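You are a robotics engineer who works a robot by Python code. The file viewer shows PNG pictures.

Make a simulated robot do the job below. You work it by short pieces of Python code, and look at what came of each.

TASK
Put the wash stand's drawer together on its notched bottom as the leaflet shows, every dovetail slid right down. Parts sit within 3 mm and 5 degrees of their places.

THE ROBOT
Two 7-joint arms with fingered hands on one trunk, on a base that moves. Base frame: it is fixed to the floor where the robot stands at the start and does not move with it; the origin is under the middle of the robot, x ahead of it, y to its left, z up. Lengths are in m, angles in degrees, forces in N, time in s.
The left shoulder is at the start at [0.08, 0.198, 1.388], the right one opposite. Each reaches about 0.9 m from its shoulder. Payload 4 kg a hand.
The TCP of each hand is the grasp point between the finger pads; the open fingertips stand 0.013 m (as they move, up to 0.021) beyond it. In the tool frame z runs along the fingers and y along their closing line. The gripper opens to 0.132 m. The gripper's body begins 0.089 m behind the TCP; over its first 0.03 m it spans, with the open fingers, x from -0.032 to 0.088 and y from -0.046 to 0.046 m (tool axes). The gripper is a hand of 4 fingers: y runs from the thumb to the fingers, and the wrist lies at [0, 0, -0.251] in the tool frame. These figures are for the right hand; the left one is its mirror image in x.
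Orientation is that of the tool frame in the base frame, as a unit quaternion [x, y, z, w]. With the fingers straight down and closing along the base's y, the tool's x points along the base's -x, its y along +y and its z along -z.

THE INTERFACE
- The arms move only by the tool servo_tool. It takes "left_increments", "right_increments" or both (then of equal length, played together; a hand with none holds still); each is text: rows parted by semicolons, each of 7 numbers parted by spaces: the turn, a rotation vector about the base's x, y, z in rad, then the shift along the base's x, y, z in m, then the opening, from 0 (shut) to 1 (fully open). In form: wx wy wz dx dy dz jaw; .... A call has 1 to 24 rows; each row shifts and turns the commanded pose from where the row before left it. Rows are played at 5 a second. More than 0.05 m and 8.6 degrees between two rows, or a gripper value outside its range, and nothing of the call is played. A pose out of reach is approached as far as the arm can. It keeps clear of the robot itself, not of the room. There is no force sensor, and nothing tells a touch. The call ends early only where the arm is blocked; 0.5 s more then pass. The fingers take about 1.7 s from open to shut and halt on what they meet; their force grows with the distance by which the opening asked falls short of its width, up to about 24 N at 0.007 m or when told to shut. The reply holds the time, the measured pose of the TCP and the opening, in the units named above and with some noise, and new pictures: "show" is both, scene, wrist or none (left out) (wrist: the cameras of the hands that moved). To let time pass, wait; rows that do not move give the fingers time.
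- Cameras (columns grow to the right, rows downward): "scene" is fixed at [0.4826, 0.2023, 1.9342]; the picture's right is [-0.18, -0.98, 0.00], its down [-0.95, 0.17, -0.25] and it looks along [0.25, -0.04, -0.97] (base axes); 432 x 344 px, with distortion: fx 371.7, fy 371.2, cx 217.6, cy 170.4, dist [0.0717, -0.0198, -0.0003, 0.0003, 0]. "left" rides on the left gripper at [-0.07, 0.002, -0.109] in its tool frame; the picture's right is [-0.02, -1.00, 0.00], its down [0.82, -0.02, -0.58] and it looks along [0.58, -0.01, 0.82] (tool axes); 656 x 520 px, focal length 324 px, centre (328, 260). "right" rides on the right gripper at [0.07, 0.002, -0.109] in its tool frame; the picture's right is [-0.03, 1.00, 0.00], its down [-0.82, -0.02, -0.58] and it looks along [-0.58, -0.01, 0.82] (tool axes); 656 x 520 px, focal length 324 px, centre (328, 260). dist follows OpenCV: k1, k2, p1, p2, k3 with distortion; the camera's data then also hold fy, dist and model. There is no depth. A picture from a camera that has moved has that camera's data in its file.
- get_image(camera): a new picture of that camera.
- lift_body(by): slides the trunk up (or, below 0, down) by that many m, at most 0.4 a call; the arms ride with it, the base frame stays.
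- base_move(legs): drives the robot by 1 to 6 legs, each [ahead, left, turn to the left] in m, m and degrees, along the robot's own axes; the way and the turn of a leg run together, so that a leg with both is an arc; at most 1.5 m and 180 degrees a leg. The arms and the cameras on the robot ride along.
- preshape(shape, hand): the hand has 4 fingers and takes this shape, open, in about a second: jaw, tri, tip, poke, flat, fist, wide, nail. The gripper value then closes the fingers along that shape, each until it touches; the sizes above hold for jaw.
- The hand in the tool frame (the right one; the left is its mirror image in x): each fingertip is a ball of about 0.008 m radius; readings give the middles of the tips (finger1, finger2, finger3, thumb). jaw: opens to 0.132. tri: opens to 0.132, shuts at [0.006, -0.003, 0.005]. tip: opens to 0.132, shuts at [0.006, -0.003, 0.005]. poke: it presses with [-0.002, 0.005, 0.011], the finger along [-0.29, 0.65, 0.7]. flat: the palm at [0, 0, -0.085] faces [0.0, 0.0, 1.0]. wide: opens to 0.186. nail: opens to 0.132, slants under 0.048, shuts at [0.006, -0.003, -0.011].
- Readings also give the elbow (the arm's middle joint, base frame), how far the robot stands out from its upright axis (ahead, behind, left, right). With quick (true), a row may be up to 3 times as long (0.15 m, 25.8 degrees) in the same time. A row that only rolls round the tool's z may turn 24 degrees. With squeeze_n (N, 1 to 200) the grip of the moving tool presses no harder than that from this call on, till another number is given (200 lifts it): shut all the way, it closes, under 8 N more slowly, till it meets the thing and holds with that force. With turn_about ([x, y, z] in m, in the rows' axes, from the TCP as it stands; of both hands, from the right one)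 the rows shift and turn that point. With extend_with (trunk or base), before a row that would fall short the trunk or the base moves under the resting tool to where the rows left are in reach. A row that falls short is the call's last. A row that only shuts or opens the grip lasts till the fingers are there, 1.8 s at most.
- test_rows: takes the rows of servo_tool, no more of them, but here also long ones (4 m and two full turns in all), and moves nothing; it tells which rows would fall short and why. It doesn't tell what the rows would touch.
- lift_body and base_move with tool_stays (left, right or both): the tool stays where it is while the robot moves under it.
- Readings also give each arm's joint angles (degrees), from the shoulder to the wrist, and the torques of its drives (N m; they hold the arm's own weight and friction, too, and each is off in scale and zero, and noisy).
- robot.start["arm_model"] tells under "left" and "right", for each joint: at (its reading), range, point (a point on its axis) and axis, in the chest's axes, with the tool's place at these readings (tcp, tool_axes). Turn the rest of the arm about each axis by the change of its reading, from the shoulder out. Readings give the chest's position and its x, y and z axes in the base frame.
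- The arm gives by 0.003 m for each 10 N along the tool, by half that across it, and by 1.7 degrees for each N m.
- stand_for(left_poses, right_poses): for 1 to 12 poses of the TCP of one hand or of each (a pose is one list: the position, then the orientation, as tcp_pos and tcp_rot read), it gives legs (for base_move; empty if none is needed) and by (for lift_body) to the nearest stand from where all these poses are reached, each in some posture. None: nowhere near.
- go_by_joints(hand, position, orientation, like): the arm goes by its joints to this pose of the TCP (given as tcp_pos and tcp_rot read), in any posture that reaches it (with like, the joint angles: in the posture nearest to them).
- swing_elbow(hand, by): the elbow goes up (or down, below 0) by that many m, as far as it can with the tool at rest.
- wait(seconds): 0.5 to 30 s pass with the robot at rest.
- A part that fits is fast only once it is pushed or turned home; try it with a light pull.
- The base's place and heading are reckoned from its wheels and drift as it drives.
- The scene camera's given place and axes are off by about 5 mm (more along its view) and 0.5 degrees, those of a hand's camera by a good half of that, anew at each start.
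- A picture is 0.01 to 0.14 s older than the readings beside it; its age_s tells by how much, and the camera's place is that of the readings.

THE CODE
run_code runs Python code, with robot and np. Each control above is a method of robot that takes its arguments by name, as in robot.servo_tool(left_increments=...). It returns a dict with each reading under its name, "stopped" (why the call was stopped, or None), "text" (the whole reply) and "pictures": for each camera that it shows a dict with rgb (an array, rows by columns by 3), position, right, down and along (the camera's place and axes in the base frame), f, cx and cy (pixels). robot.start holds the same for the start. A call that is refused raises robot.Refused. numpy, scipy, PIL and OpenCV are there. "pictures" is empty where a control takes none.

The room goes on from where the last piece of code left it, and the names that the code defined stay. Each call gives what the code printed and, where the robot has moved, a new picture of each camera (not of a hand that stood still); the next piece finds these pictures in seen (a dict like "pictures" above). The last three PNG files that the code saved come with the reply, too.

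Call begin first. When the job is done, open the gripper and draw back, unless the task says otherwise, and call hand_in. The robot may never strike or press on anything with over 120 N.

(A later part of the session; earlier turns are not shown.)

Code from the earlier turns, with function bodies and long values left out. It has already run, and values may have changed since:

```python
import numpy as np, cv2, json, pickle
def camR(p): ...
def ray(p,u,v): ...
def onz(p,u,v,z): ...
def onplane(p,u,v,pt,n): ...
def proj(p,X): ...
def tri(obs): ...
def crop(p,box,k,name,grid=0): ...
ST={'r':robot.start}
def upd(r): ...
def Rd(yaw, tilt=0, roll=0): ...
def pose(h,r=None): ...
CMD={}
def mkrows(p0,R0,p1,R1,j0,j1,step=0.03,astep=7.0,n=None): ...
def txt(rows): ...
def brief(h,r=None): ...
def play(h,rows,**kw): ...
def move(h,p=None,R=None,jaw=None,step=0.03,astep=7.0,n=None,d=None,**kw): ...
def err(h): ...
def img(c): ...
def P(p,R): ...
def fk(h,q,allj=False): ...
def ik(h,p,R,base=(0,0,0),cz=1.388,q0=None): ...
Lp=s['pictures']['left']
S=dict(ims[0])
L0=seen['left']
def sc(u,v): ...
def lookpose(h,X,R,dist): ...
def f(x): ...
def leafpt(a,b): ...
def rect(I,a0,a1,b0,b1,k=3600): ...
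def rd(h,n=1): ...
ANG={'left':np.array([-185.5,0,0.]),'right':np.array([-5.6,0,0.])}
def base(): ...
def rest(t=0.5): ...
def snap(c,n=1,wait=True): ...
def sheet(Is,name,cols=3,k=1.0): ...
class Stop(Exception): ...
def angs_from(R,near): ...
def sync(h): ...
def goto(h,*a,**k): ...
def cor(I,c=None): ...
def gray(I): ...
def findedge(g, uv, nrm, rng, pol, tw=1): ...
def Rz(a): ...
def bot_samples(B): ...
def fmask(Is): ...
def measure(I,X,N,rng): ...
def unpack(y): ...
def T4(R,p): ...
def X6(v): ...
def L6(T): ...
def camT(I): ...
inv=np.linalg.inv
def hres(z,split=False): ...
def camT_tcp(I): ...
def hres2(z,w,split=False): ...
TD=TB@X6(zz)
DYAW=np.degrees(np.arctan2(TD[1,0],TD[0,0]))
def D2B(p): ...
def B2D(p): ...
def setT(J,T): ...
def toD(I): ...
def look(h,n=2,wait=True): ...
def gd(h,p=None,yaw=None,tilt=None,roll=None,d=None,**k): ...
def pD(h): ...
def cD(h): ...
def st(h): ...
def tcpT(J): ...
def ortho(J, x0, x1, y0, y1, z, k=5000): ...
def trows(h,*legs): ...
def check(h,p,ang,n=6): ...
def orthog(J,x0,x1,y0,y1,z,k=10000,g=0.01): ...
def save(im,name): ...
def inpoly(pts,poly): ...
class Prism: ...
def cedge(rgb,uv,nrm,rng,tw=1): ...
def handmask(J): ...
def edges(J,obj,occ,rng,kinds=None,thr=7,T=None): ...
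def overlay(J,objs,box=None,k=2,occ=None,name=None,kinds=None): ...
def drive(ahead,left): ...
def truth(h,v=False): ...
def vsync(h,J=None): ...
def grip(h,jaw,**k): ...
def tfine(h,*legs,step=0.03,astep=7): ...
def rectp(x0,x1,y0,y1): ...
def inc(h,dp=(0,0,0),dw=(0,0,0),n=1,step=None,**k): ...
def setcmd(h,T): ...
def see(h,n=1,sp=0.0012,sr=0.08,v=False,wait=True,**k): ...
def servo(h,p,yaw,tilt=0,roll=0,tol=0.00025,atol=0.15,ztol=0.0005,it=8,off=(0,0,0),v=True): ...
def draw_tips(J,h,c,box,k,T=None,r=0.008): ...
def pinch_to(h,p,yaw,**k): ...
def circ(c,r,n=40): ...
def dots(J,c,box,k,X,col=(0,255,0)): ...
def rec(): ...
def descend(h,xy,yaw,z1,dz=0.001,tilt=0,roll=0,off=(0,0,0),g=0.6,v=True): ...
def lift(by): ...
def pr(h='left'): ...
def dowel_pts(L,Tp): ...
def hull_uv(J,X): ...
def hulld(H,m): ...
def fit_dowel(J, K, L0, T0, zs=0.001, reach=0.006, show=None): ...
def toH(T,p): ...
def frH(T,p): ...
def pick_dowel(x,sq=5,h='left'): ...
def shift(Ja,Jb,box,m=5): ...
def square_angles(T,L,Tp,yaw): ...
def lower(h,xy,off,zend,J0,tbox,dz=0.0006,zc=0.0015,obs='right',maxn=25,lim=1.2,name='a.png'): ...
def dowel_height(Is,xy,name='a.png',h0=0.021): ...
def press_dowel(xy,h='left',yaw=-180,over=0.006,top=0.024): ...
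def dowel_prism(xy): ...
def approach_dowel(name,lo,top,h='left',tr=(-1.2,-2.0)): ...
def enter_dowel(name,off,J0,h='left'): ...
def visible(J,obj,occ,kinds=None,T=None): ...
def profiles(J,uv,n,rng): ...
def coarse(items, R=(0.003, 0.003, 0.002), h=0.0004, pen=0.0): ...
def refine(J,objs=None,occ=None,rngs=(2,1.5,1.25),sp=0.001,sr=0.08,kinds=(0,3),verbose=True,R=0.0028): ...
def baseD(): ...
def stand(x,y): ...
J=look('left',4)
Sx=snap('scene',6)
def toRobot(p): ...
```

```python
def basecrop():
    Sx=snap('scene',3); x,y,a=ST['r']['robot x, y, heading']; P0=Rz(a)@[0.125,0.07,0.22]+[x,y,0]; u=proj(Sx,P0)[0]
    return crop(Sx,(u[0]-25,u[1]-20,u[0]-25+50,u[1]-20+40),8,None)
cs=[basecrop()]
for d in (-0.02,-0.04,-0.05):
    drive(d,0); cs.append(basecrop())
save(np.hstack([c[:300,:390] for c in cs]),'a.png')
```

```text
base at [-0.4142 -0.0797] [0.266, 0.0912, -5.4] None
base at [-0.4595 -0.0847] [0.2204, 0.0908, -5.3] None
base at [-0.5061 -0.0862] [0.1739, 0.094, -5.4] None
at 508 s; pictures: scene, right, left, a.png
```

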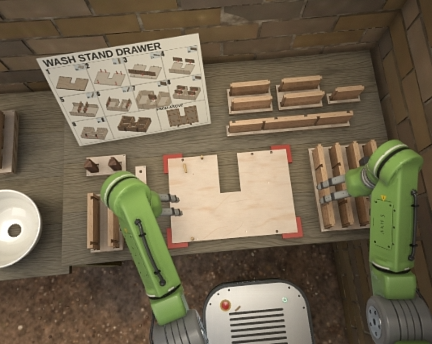

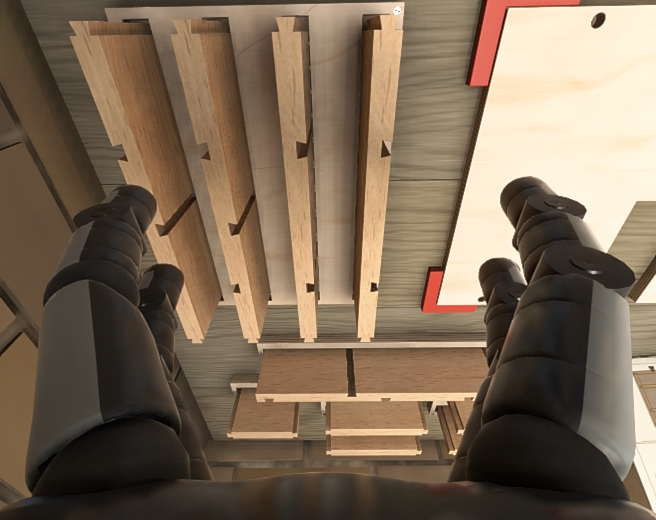

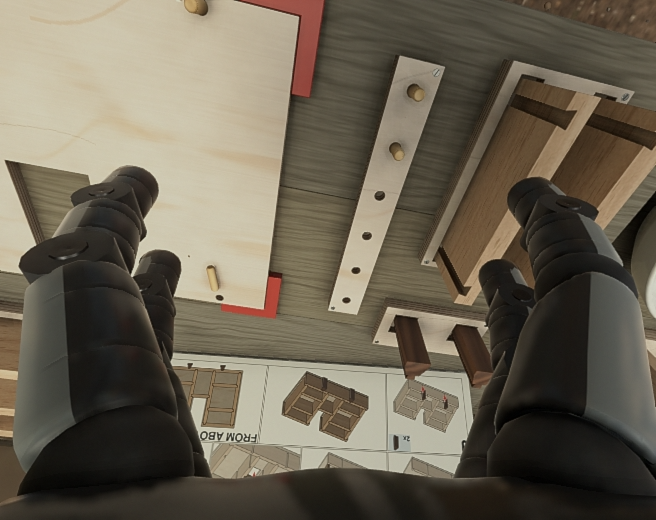

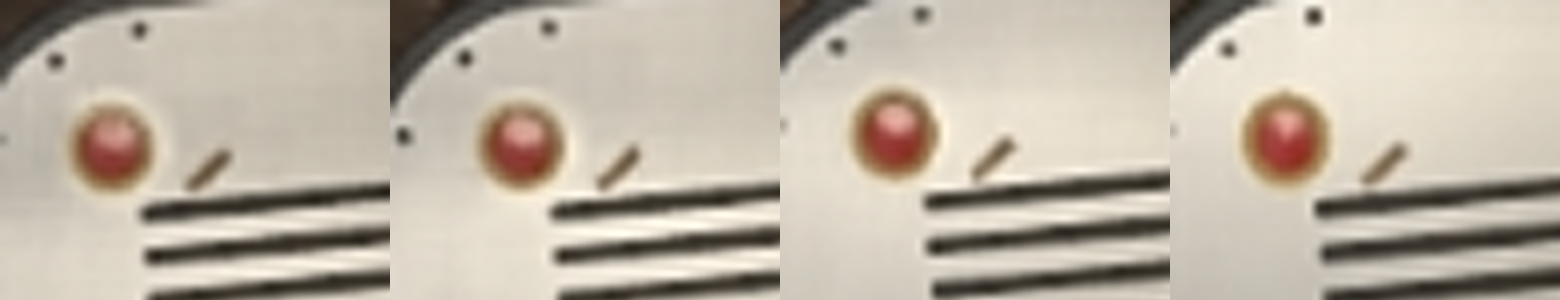

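```python
for d in (-0.05,-0.05,-0.05,-0.05): drive(d,0)
def R2B(p):
    x,y,a=ST['r']['robot x, y, heading']; return Rz(a)@np.array(p,float)+[x,y,0]
def gr(h,p=None,yaw=None,tilt=None,roll=None,**k):
    return goto(h,None if p is None else R2B(p),None if yaw is None else yaw+ST['r']['robot x, y, heading'][2],tilt,roll,**k)
def sr(h):
    r=ST['r']; a=angs_from(pose(h)[1],ANG[h])-[r['robot x, y, heading'][2],0,0]
    print(h,r['t'],'R',np.round(toRobot(pose(h)[0])*1000,1),np.round(a,1),r[h+'_joint angles'],'el',np.round(toRobot(r[h+'_elbow']),2),'chest',r['chest position'][2],'w',r[h+'_width'],r['stands out'])
gr('right',[0.36,-0.17,0.95],0,0,0); sr('right')
gr('left',[0.42,0.12,0.95],-130,0,0); gr('left',[0.38,0.12,0.92],-50,0,0); sr('left')
for cz in (0.85,0.95,1.0,1.05):
    for yaw,tilt in((-45,0),(-225,0),(-45,20)):
        q,e=ik('left',[0.125,0.07,0.23],Rd(yaw,tilt),(0,0,0),cz,[-60,-50,40,60,20,-70,100 if yaw>-100 else -60]); pts=fk('left',q,True)[2]
        print(cz,yaw,tilt,np.round(q),round(e,1),np.round(pts[2],2),np.round(pts[3],2))
```

```text
base at [-0.5593 -0.087 ] [0.1209, 0.0985, -5.5] None
base at [-0.6077 -0.084 ] [0.0731, 0.1064, -5.7] None
base at [-0.6609 -0.0845] [0.0201, 0.1112, -5.7] None
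base at [-0.7097 -0.0864] [-0.0287, 0.1142, -5.3] None
right 516.4 R [ 365.9 -169.9  949.1] [ 0.1 -0.   0.3] [-5.7, -43.4, 69.7, 85.1, 121.7, 145.3, 37.5] el [ 0.07 -0.2   1.12] chest 1.3796 w 0.132 [0.509, 0.275, 0.39, 0.275]
left 521.8 R [383.1 120.4 918.1] [-49.6   0.   -0. ] [-14.1, -49.1, 88.0, 61.7, 44.0, -125.2, 98.4] el [0.09 0.2  1.15] chest 1.3683 w 0.1313 [0.465, 0.275, 0.294, 0.275]
0.85 -45 0 [-70. -66.  57.  81.  25. -85. 140.] 0.0 [ 0.03  0.34 -0.07] [ 0.03  0.33 -0.24]
0.85 -225 0 [-70. -66.  57.  81.  25. -85. -40.] 0.0 [ 0.03  0.34 -0.07] [ 0.03  0.33 -0.24]
0.85 -45 20 [ -60.  -55.   71.   55.   40. -109.  140.] 0.0 [ 0.01  0.32 -0.1 ] [ 0.05  0.25 -0.25]
0.95 -45 0 [-70. -50.  46.  63.  19. -69. 134.] 0.0 [ 0.03  0.32 -0.11] [ 0.04  0.3  -0.28]
0.95 -225 0 [-70. -49.  44.  64.  19. -69. -46.] 0.0 [ 0.03  0.32 -0.11] [ 0.04  0.3  -0.28]
0.95 -45 20 [-60. -35.  48.  45.  33. -93. 131.] 0.0 [ 0.03  0.28 -0.14] [ 0.07  0.22 -0.29]
1.0 -45 0 [-70. -40.  37.  53.  16. -60. 131.] 0.0 [ 0.04  0.3  -0.13] [ 0.05  0.27 -0.3 ]
1.0 -225 0 [-70. -39.  36.  54.  16. -60. -49.] 0.0 [ 0.04  0.3  -0.13] [ 0.05  0.27 -0.3 ]
1.0 -45 20 [-60. -23.  35.  38.  29. -83. 126.] 0.0 [ 0.05  0.25 -0.15] [ 0.08  0.19 -0.31]
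1.05 -45 0 [-70. -27.  26.  43.  13. -49. 128.] 0.0 [ 0.05  0.27 -0.15] [ 0.06  0.24 -0.32]
1.05 -225 0 [-70. -27.  26.  43.  13. -49. -52.] 0.0 [ 0.05  0.27 -0.15] [ 0.06  0.24 -0.32]
1.05 -45 20 [-60.  -6.  17.  28.  25. -69. 120.] 0.0 [ 0.07  0.21 -0.17] [ 0.1   0.15 -0.32]
at 522 s; pictures: scene, right, left
```

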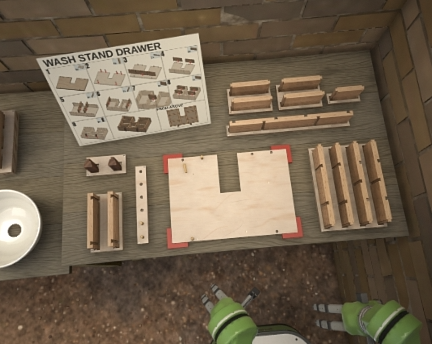

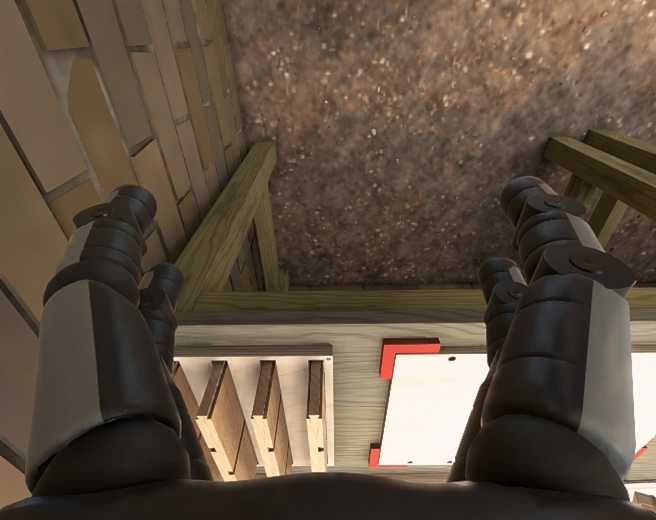

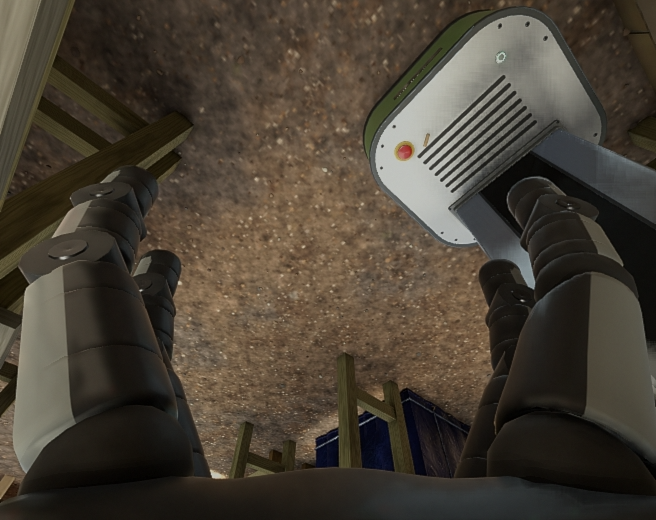

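```python
gr('right',[0.35,-0.17,0.95]); gr('left',[0.35,0.12,0.90],-45,0,0); sr('left')
lift(-0.2); lift(-0.2); sync('left'); sync('right'); sr('left')
def tfr(h,*legs,step=0.03,astep=7):
    hd=ST['r']['robot x, y, heading'][2]
    return tfine(h,*[(B2D(R2B(p)),y+hd-DYAW,t,ro) for p,y,t,ro in legs],step=step,astep=astep)
print(tfr('left',([0.22,0.08,0.38],-45,0,0),([0.14,0.057,0.33],-45,0,0),([0.14,0.057,0.21],-45,0,0),step=0.02))
```

```text
left 524.3 R [355.1 120.9 897.9] [-44.9   0.2  -0.2] [-15.2, -55.8, 86.9, 65.2, 40.2, -118.9, 100.6] el [0.06 0.2  1.15] chest 1.3704 w 0.1313 [0.433, 0.275, 0.301, 0.275]
left 530.5 R [353.9 122.  499.9] [-44.9   0.1  -0.2] [-15.3, -55.0, 85.2, 66.4, 40.5, -119.4, 100.8] el [0.06 0.2  0.75] chest 0.9742 w 0.1313 [0.433, 0.275, 0.3, 0.275]
(22, "left hand would fall short: row 19, 20, 21, 22 (row 19: the arm would meet the robot's body; short by 0.008 m and 0.0 degrees; no clear posture reaches the last pose from here; it does with the base -0.212 m ahead and -0.212 to th")
at 531 s; pictures: scene, right, left
```

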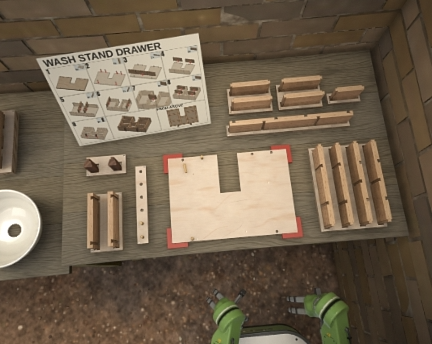

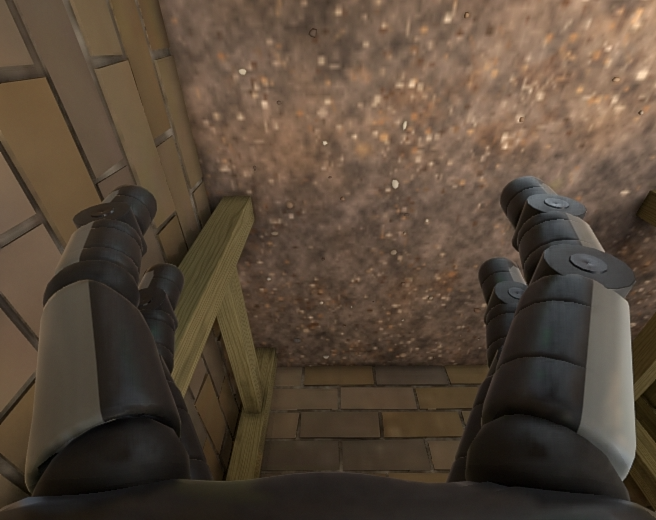

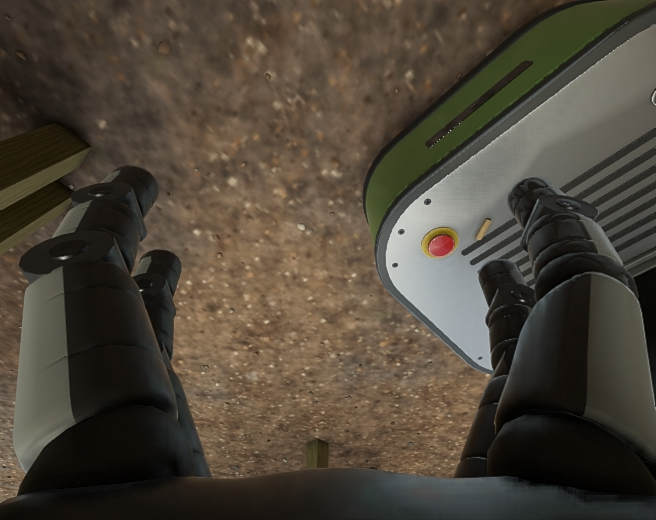

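```python
def toR(I):
    J=toD(I); x,y,a=I['read']['robot x, y, heading']; T=inv(T4(Rz(a),[x,y,0]))@TD@J['prior']; return setT(J,T)
A1=toR(snap('left',2))
gr('left',[0.24,0.08,0.38],-45,0,0); A2=toR(snap('left',2)); sr('left')
gr('left',[0.14,0.057,0.32],-45,0,0); A3=toR(snap('left',2)); sr('left')
sheet([A2,A3],'a.png',2,1.4)
for sh,j in (('nail',0.15),('poke',1),('jaw',0.15)):
    upd(robot.preshape(shape=sh,hand='left')); grip('left',j)
    for tilt in (0,25,-25):
        print(sh,tilt,tfr('left',([0.14,0.057,0.32],-45,tilt,0),([0.14,0.057,0.20],-45,tilt,0),step=0.12,astep=30))
```

```text
left 533.6 R [239.1  79.6 376.7] [-44.9  -0.1   0.3] [-35.7, -60.6, 64.6, 77.6, 30.2, -98.0, 110.6] el [-0.    0.25  0.71] chest 0.9565 w 0.1313 [0.419, 0.275, 0.363, 0.275]
left 535.6 R [140.8  56.6 316.8] [-45.   -0.3   0.3] [-65.7, -60.7, 54.9, 78.3, 25.1, -85.8, 135.6] el [0.03 0.31 0.7 ] chest 0.9471 w 0.1313 [0.419, 0.275, 0.414, 0.275]
nail 0 (3, "left hand would fall short: row 3 (row 3: the arm would meet the robot's body; short by 0.054 m and 0.0 degrees; no clear posture reaches the last pose from here; it does with the base -0.2 m ahead and 0.0 to the left; with extend")
nail 25 (3, "left hand would fall short: row 2, 3 (row 2: the arm would meet the robot's body; short by 0.004 m and 0.0 degrees; no clear posture reaches the last pose from here; it does with the base -0.141 m ahead and -0.141 to the left; wit")
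nail -25 (3, "left hand would fall short: row 2, 3 (row 2: the arm would meet the robot's body; short by 0.01 m and 0.0 degrees; no clear posture reaches the last pose from here; it does with the base -0.3 m ahead and 0.0 to the left; with exte")
poke 0 (3, "left hand would fall short: row 2, 3 (row 2: the arm would meet the robot's body; short by 0.013 m and 0.0 degrees; no clear posture reaches the last pose from here; it does with the base -0.2 m ahead and 0.0 to the left; with ext")
poke 25 (3, "left hand would fall short: row 2, 3 (row 2: the arm would meet the robot's body; short by 0.013 m and 0.0 degrees; no clear posture reaches the last pose from here; it does with the base -0.141 m ahead and -0.141 to the left; wit")
poke -25 (3, "left hand would fall short: row 2, 3 (row 2: the arm would meet the robot's body; short by 0.021 m and 0.0 degrees; no clear posture reaches the last pose from here; it does with the base -0.3 m ahead and 0.0 to the left; with ext")
jaw 0 (3, "left hand would fall short: row 2, 3 (row 2: the arm would meet the robot's body; short by 0.011 m and 0.0 degrees; no clear posture reaches the last pose from here; it does with the base -0.2 m ahead and 0.0 to the left; with ext")
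jaw 25 (3, "left hand would fall short: row 2, 3 (row 2: the arm would meet the robot's body; short by 0.021 m and 0.0 degrees; no clear posture reaches the last pose from here; it does with the base -0.141 m ahead and -0.141 to the left; wit")
jaw -25 (3, "left hand would fall short: row 2, 3 (row 2: the arm would meet the robot's body; short by 0.021 m and 0.0 degrees; no clear posture reaches the last pose from here; it does with the base -0.2 m ahead and 0.0 to the left; with ext")
at 545 s; pictures: scene, left, a.png
```

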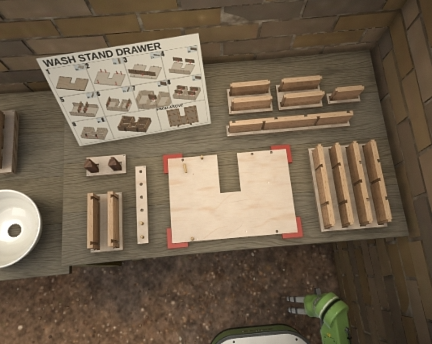

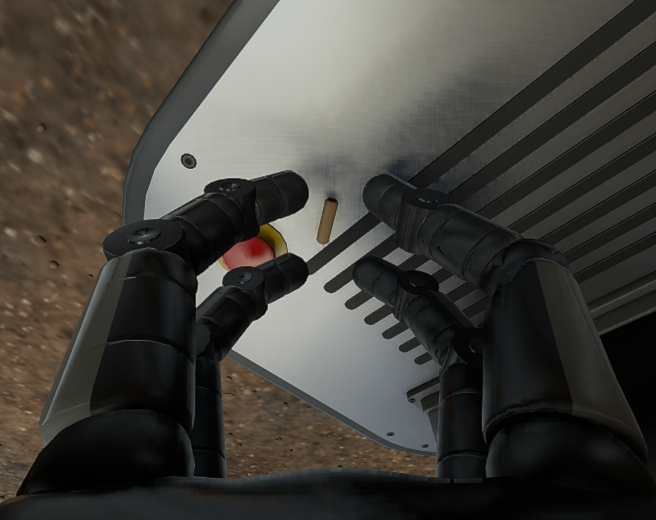

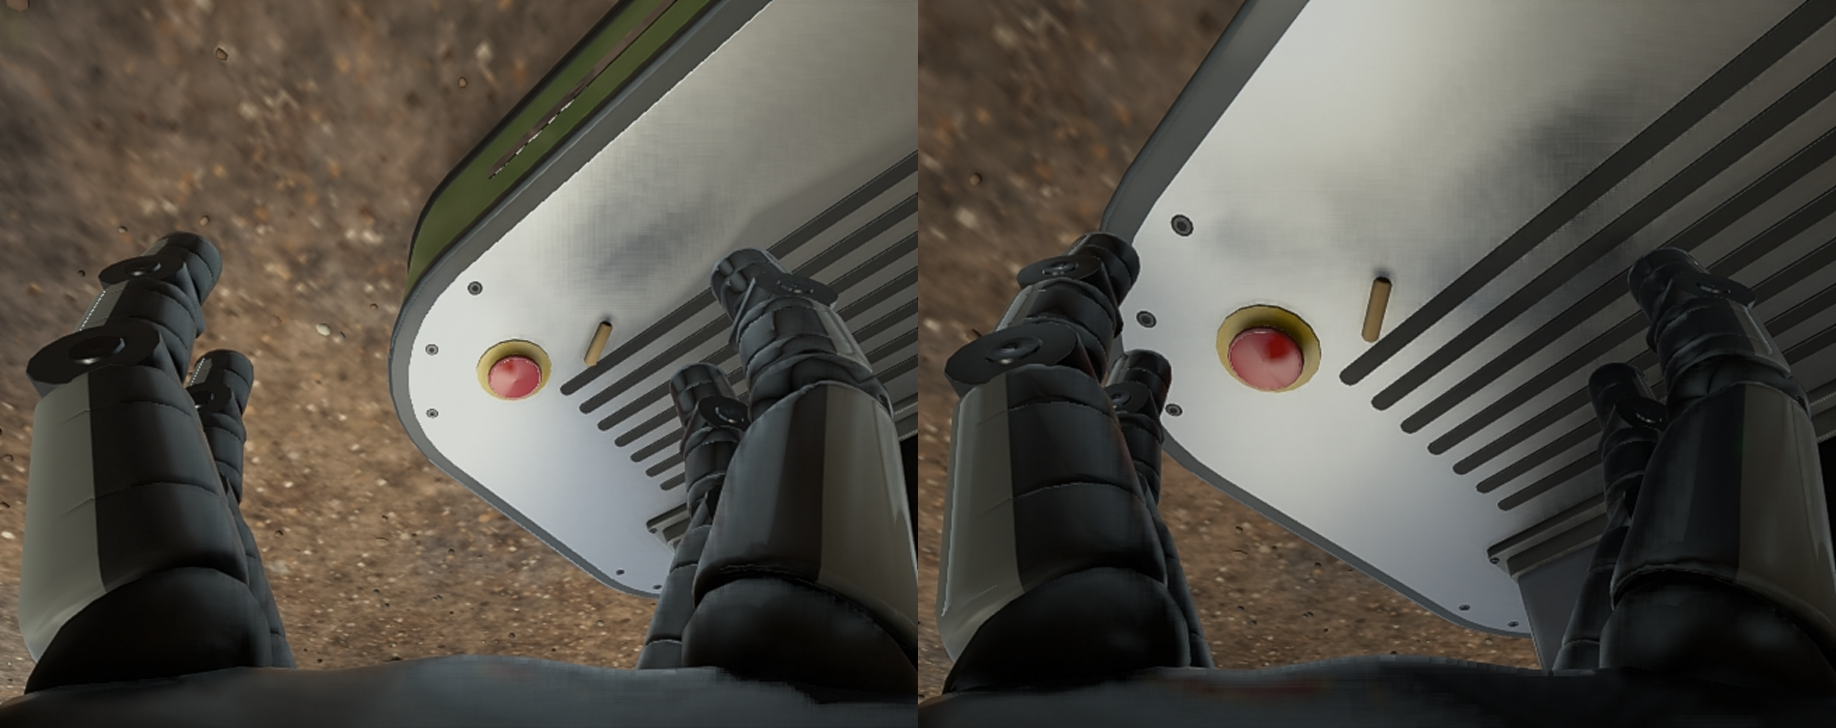

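```python
k=1.4
for n,a,b in [('end1',(607,326),(1382,282)),('end2',(591,362),(1372,338)),('screw',(474,288),(1182,225)),('screw2',(431,350),(1146,319)),('button',(515,377),(1266,359))]:
    print(n,tri([(A2,a[0]/k-.15,a[1]/k-.15),(A3,(b[0]-918)/k-.15,b[1]/k-.15)]))
upd(robot.preshape(shape='nail',hand='left')); grip('left',0.15); sr('left'); print(ST['r']['left_fingertips'])
p=toRobot(CMD['left'][0])
for tgt in ([p[0],p[1],0.24],):
    print(robot.test_rows(left_increments='; '.join(['0 0 0 0 0 -0.004 0.15']*24))['text'])
```

```text
end1 (array([0.1336, 0.0633, 0.2576]), [0.0, 0.0])
end2 (array([0.1163, 0.0852, 0.2552]), [0.0003, 0.0003])
screw (array([0.202 , 0.1054, 0.251 ]), [0.0, 0.0])
screw2 (array([0.1895, 0.1524, 0.2518]), [0.0002, 0.0002])
button (array([0.1427, 0.1249, 0.2599]), [0.0002, 0.0002])
left 549.1 R [140.9  56.6 316.8] [-45.   -0.1   0.3] [-65.7, -60.7, 54.9, 78.3, 25.1, -85.8, 135.6] el [0.03 0.31 0.7 ] chest 0.9471 w 0.0193 [0.419, 0.275, 0.414, 0.275]
[[-0.0176, 0.0176, -0.0108], [0.0178, 0.0168, -0.0112], [0.0186, -0.0178, -0.0116], [-0.0185, -0.0177, -0.0109]]
left hand would fall short: row 18, 19, 20, 21, 22, 23, 24 (row 18: the arm would meet the robot's body; short by 0.004 m and 0.0 degrees; no clear posture reaches the last pose from here; it does with the base -0.2 m ahead and 0.0 to the left; with extend_with the robot looks for a place from which the rows are in reach)
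left fingertips at the last pose, as now bent (base frame): [[0.142, 0.154, 0.233], [0.12, 0.182, 0.233], [0.092, 0.159, 0.233], [0.115, 0.131, 0.233]]
at 549 s; pictures: scene
```

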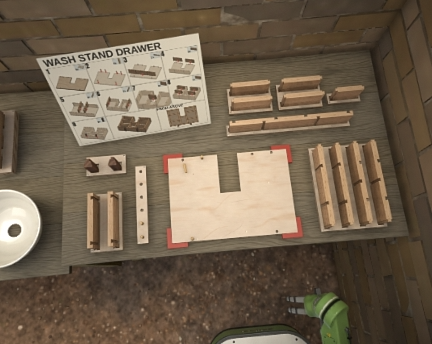

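```python
gr('left',[0.1387,0.0571,0.275],-51.7,0,0,jaw=0.14,step=0.015); A4=toR(snap('left',2)); sr('left'); T=tcpT(A4); print(T[:3,3])
box=(250,170,410,320); c=crop(A4,box,8,None,10); c=(255*(c/255.)**0.7).astype(np.uint8)
dots(A4,c,box,8,np.linspace([0.1336,0.0633,0.2555],[0.1163,0.0852,0.2555],20),(255,0,0)); save(draw_tips(A4,'left',c,box,8),'a.png')
```

```text
left 551.3 R [141.5  56.1 273.4] [-51.6  -0.2   0.3] [-66.1, -53.9, 49.4, 71.1, 22.4, -78.3, 126.6] el [0.03 0.3  0.68] chest 0.9489 w 0.0188 [0.419, 0.275, 0.406, 0.275]
[0.1417 0.0554 0.2751]
at 551 s; pictures: scene, left, a.png
```

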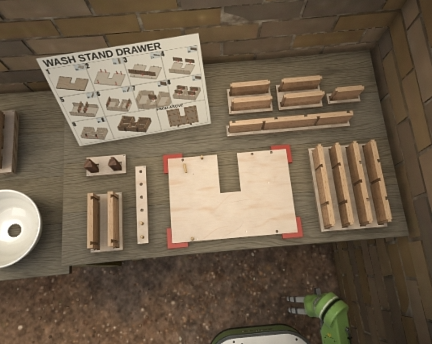

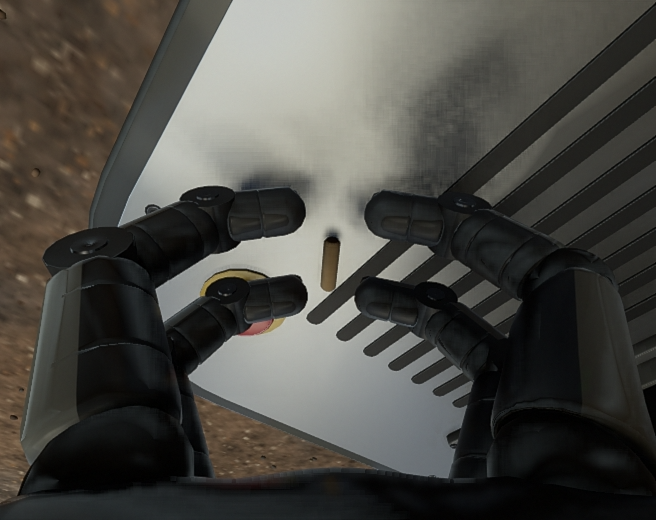

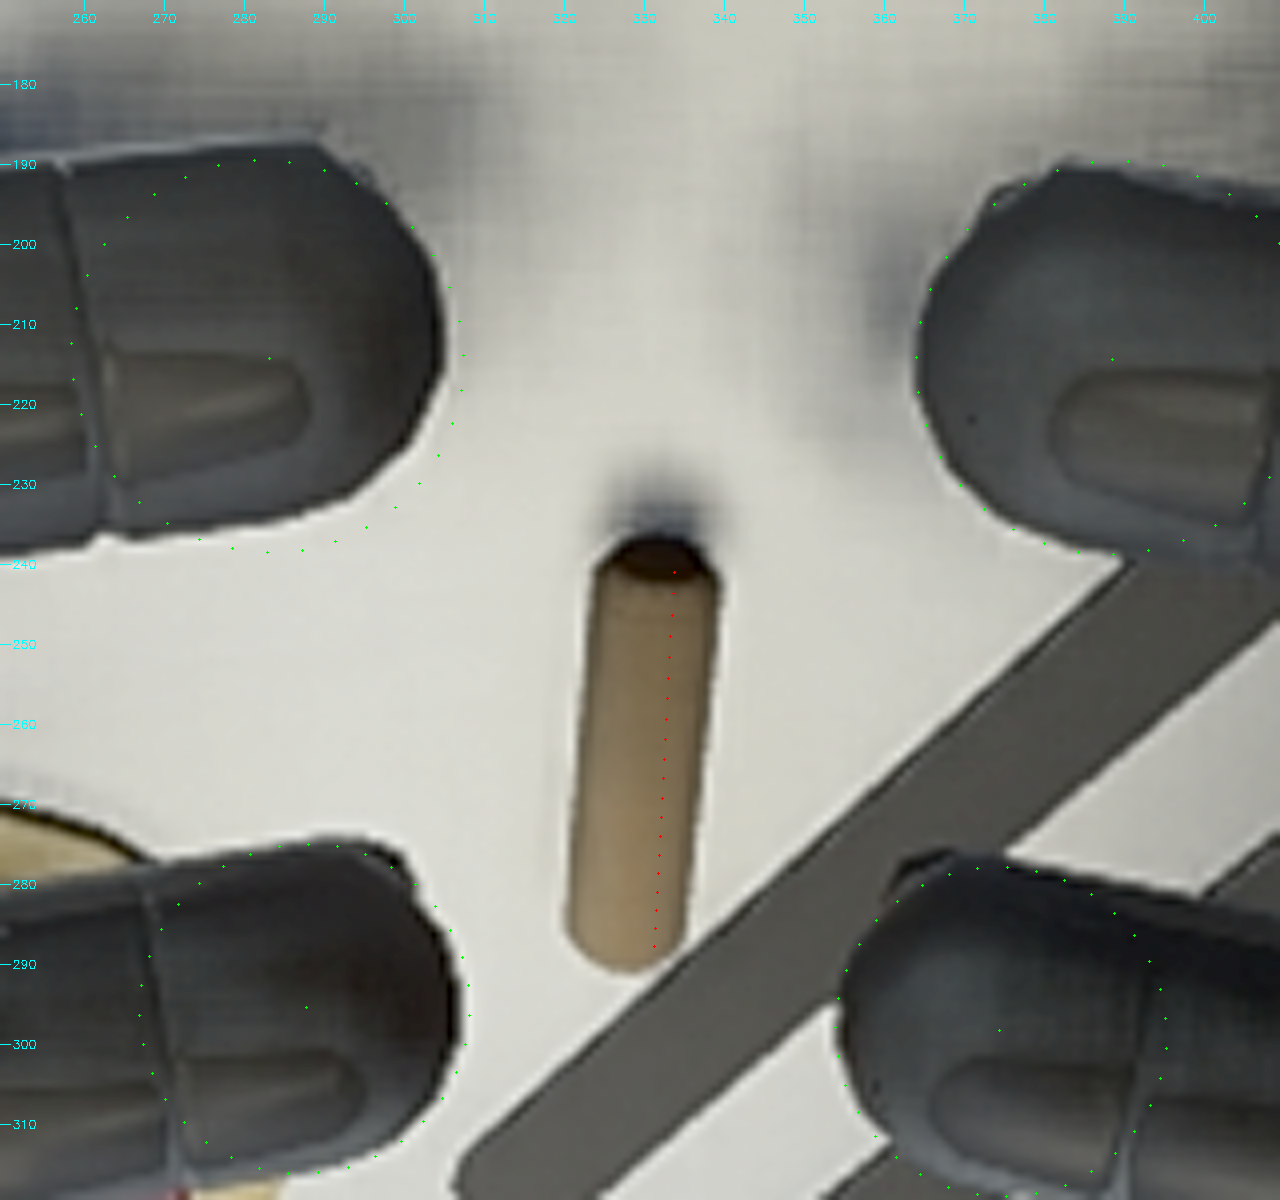

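```python
e1=onz(A4,331.8,239.3,0.2555); e2=onz(A4,327.7,286.2,0.2555); print(e1,e2,np.linalg.norm(e1-e2),toH(T,e1),toH(T,e2))
d=(e1-e2)/np.linalg.norm(e1-e2); yw=np.degrees(np.arctan2(d[1],d[0])); pin=(e1+e2)/2+0.003*d; tcp=pin+0.018*d; print(yw,tcp)
cur=toRobot(CMD['left'][0]); dl=tcp-T[:3,3]; 
gr('left',cur+[dl[0],dl[1],-0.014],yw,0,0,step=0.006); A5=toR(snap('left',2)); sr('left')
cs=[crop(A5,box,5,None,10)]
for dz in (-0.005,-0.003,-0.002,-0.002,-0.0015):
    try: goto('left',d=[0,0,dz],chk=False)
    except Stop: break
    A5=toR(snap('left',2)); print(tcpT(A5)[:3,3],ST['r']['left_tcp_pos'][2],ST['r']['left_joint torques'],np.array(ST['r']['left_fingertips'])[:,2]); cs.append(crop(A5,box,5,None,10))
sheet(cs,'a.png',3,0.75)
```

```text
[0.1349 0.0632 0.2555] [0.1184 0.0856 0.2555] 0.02779822200071604 [ 0.0105 -0.0003  0.0195] [0.0383 0.0007 0.0193]
-53.6322438828796 [0.1391 0.0575 0.2555]
left 552.9 R [136.1  58.8 260.2] [-53.4  -0.1   0.4] [-66.7, -51.9, 47.4, 68.9, 21.5, -75.7, 124.3] el [0.04 0.3  0.68] chest 0.9489 w 0.0188 [0.419, 0.275, 0.403, 0.275]
[0.1381 0.0586 0.2563] 0.2545 [0.07, -0.11, 4.96, 5.84, 0.1, 0.06, 0.05] [-0.0106 -0.0112 -0.0117 -0.0109]
[0.1371 0.0583 0.2536] 0.2507 [0.09, -0.27, 5.21, 5.6, 0.07, 0.04, 0.08] [-0.0106 -0.0112 -0.0117 -0.0109]
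[0.1371 0.0583 0.2536] 0.2507 [-0.07, -0.02, 5.09, 5.41, 0.14, 0.08, 0.04] [-0.0106 -0.0112 -0.0117 -0.0109]
[0.1371 0.0583 0.2536] 0.2507 [0.0, -0.31, 5.17, 5.59, 0.16, 0.08, -0.03] [-0.0106 -0.0112 -0.0117 -0.0109]
[0.1371 0.0583 0.2536] 0.2507 [0.02, 0.04, 4.81, 5.76, 0.1, 0.08, 0.06] [-0.0106 -0.0112 -0.0117 -0.0109]
at 559 s; pictures: scene, left, a.png
```

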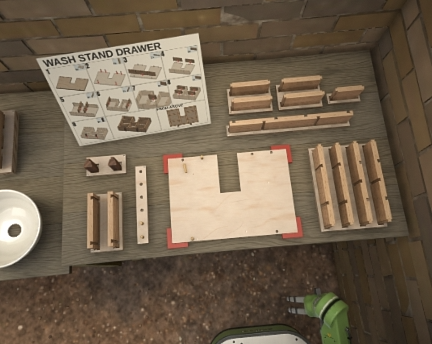

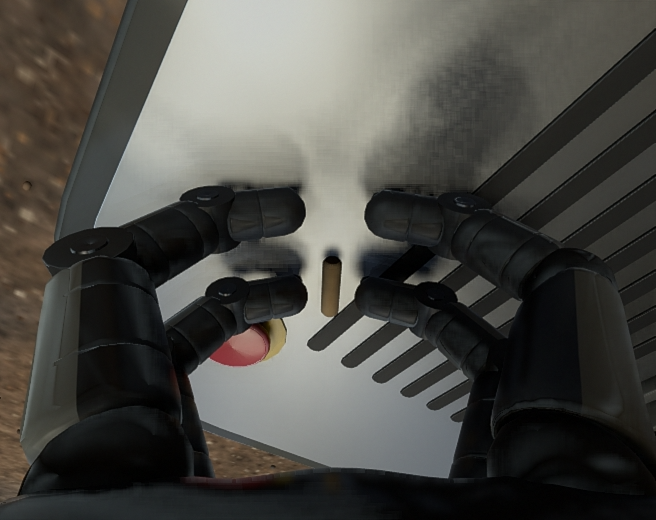

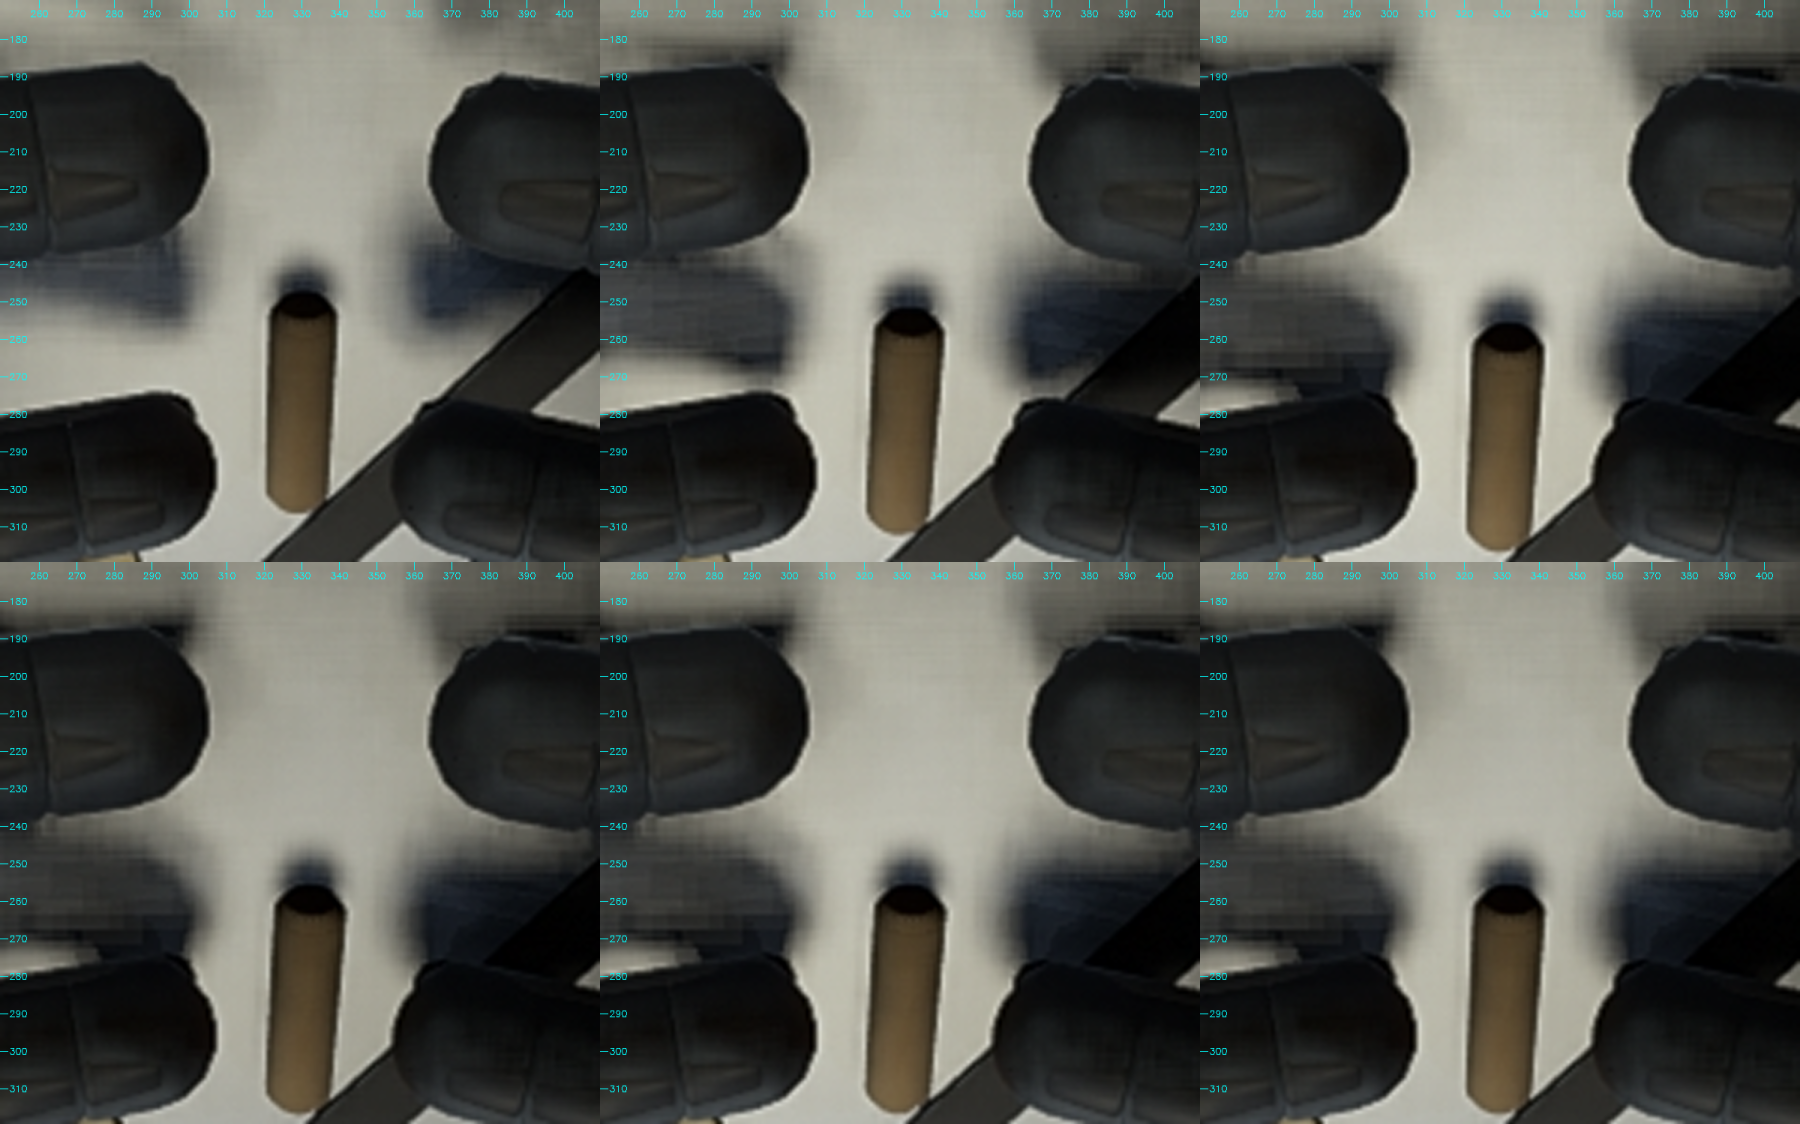

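```python
sync('left')
r=grip('left',0.0,squeeze_n=5); r=rest(); print(r['left_width'],r['left_fingertips']); A6=toR(snap('left',2))
goto('left',d=[0,0,0.016],step=0.008,chk=False); A7=toR(snap('left',2)); print(ST['r']['left_width'],ST['r']['left_fingertips'])
box=(270,220,400,350); save(np.hstack([(255*(crop(a,box,7,None,10)/255.)**0.6).astype(np.uint8) for a in (A6,A7)]),'a.png')
```

```text
0.0 [[-0.0175, 0.0042, -0.0114], [0.0184, 0.0092, -0.0095], [0.0181, -0.0092, -0.0095], [-0.0179, -0.0078, -0.0101]]
0.0 [[-0.0175, 0.0042, -0.0114], [0.0184, 0.0092, -0.0095], [0.0181, -0.0092, -0.0095], [-0.0179, -0.0078, -0.0101]]
at 563 s; pictures: scene, left, a.png
```

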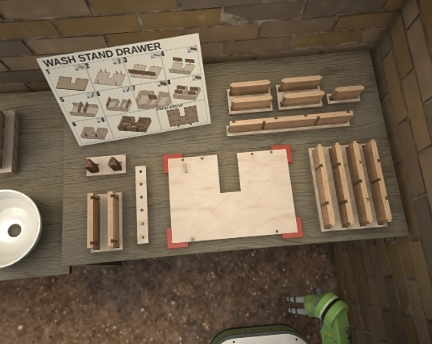

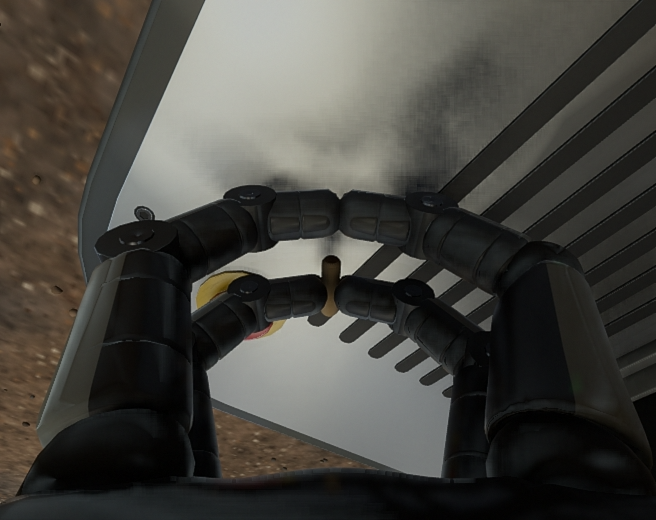

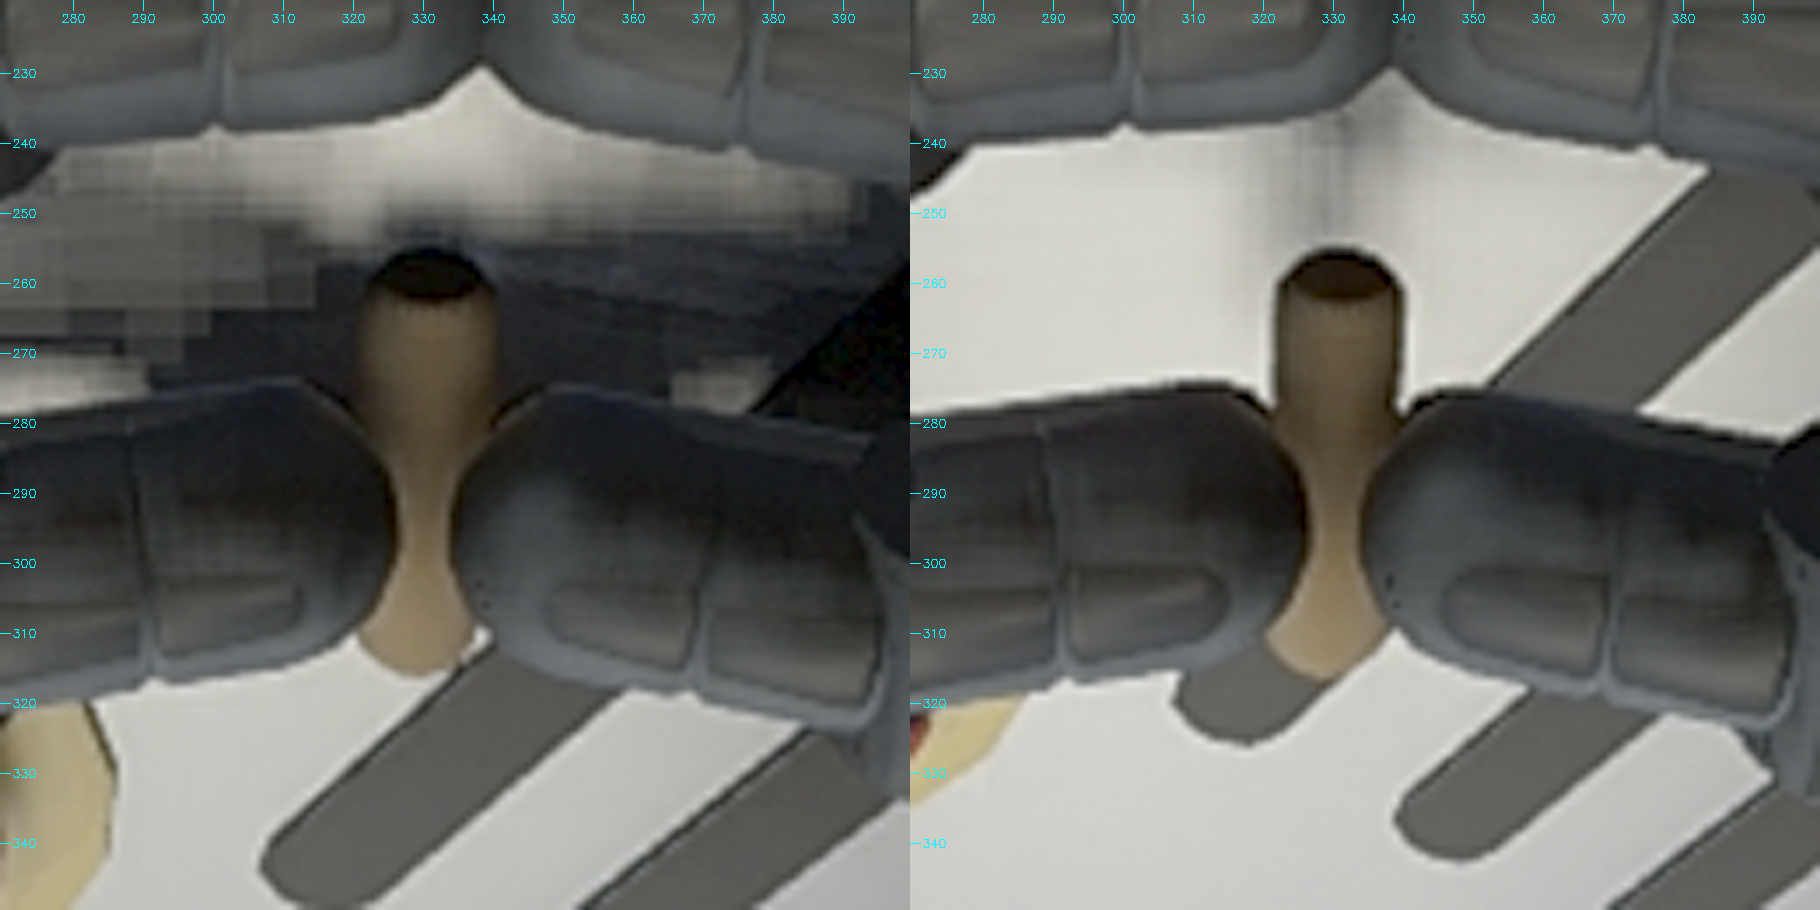

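```python
cs=[]
for i in range(3):
    rest(4); A8=toR(snap('left',2)); print(shift(A7,A8,(318,250,342,275)),ST['r']['left_fingertips'][1:3]); cs.append((255*(crop(A8,(300,240,360,330),8,None,10)/255.)**0.6).astype(np.uint8))
save(np.hstack(cs),'a.png')
```

```text
(array([0., 0.]), 0.9997831583023071) [[0.0184, 0.0092, -0.0095], [0.0181, -0.0092, -0.0095]]
(array([0., 0.]), 0.9997609853744507) [[0.0184, 0.0092, -0.0095], [0.0181, -0.0092, -0.0095]]
(array([0., 0.]), 0.9997768998146057) [[0.0184, 0.0092, -0.0095], [0.0181, -0.0092, -0.0095]]
at 576 s; pictures: scene, a.png
```

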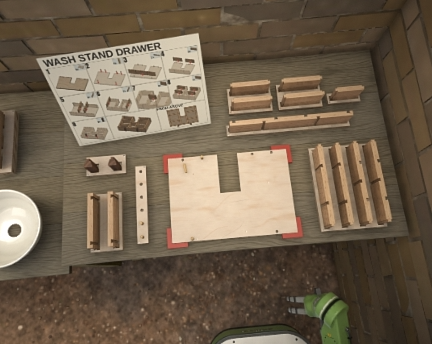

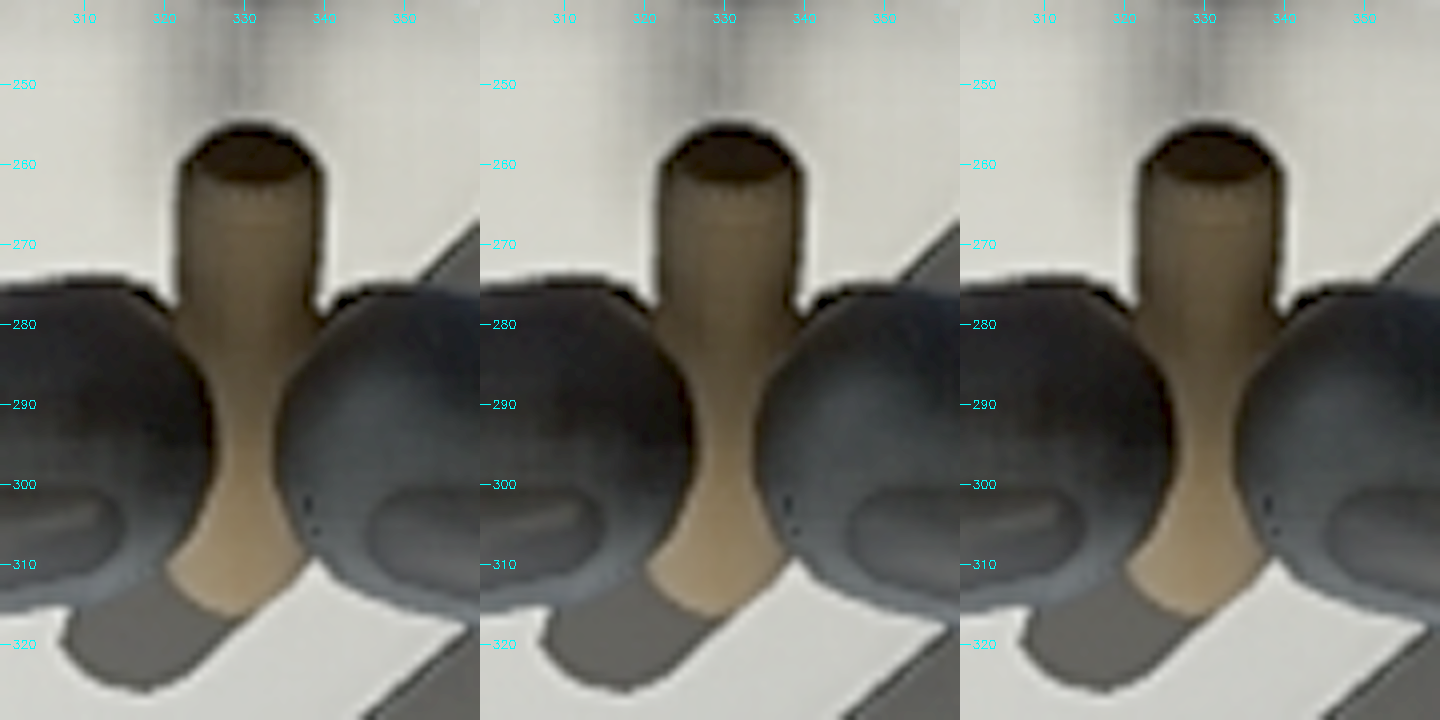

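```python
gr('left',[0.16,0.06,0.33],step=0.012); gr('left',[0.25,0.09,0.39],-40,0,0,step=0.015,astep=4); gr('left',[0.35,0.12,0.50],-30,0,0,step=0.015,astep=4); sr('left')
A8=toR(snap('left',1)); print(shift(A7,A8,(322,256,340,274)))
lift(0.2); lift(0.2); sync('left'); sync('right'); sr('left'); sr('right')
gr('left',[0.40,0.10,0.96],-5,-10,0,step=0.015,astep=4); gr('right',[0.40,-0.2,0.99]); sr('left')
A8=toR(snap('left',1)); print(shift(A7,A8,(322,256,340,274)))
for bx,by in((-0.62,-0.14),(-0.66,-0.14),(-0.58,-0.14)):
  for cz in (1.38,1.3):
    q,e=ik('left',[-0.119,-0.125,0.861],Rd(0,-90),(bx,by,0),cz,ST['r']['left_joint angles']); q2,e2=ik('right',[-0.04,-0.2,0.92],Rd(145,5),(bx,by,0),cz,[-20,-10,50,50,130,130,-100]); print(bx,by,cz,np.round(q),round(e,1),np.round(fk('left',q,True)[2][3],2),np.round(q2),round(e2,1))
```

```text
left 582.7 R [351.  117.  503.1] [-30.4  -0.1   0.1] [-15.9, -52.1, 79.3, 75.7, 46.5, -128.9, 121.9] el [0.05 0.21 0.72] chest 0.9561 w 0.0 [0.44, 0.275, 0.301, 0.275]
(array([ 0.5 , -0.75]), 0.8834814429283142)
left 589.4 R [350.6 118.9 900.8] [-30.5  -0.1   0.1] [-15.8, -53.1, 81.1, 74.7, 46.2, -128.4, 121.5] el [0.05 0.21 1.12] chest 1.3539 w 0.0 [0.44, 0.275, 0.301, 0.275]
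right 589.4 R [ 355.4 -173.   948.9] [0.  0.2 0.2] [-5.4, -57.3, 89.0, 76.6, 126.7, 139.0, 42.1] el [ 0.06 -0.2   1.14] chest 1.3539 w 0.132 [0.44, 0.275, 0.301, 0.275]
left 592.6 R [400.8  99.1 962.4] [ -4.7 -10.   -0.3] [-19.0, -52.4, 89.3, 74.1, 41.9, -126.4, 148.4] el [0.08 0.2  1.13] chest 1.3508 w 0.0 [0.475, 0.275, 0.311, 0.281]
(array([ 0.25, -1.25]), 0.8193452954292297)
-0.62 -0.14 1.38 [-34.  -9. -12. 103. -64. -32. 172.] 99.1 [ 0.03  0.23 -0.33] [-17.  14.  41.  45. 135. 120. -79.] 0.0
-0.62 -0.14 1.3 [-38. -11. -12. 113. -62. -40. 172.] 67.0 [ 0.03  0.24 -0.33] [-17.  14.  52.  44. 125. 136. -90.] 0.0
-0.66 -0.14 1.38 [-31.  -4. -12.  98. -65. -29. 172.] 92.5 [ 0.06  0.21 -0.34] [-16.  27.  32.  38. 139. 114. -77.] 0.0
-0.66 -0.14 1.3 [-34.  -6. -12. 107. -64. -36. 172.] 59.2 [ 0.05  0.22 -0.34] [-16.  26.  42.  39. 129. 130. -87.] 0.0
-0.58 -0.14 1.38 [-37. -14. -12. 108. -62. -34. 172.] 108.1 [ 0.01  0.25 -0.33] [-19.   3.  48.  52. 132. 125. -81.] 0.0
-0.58 -0.14 1.3 [-42. -16. -12. 118. -60. -43. 172.] 77.5 [ 0.01  0.26 -0.33] [-19.   2.  61.  49. 121. 141. -92.] 0.0
at 593 s; pictures: scene, right, left
```

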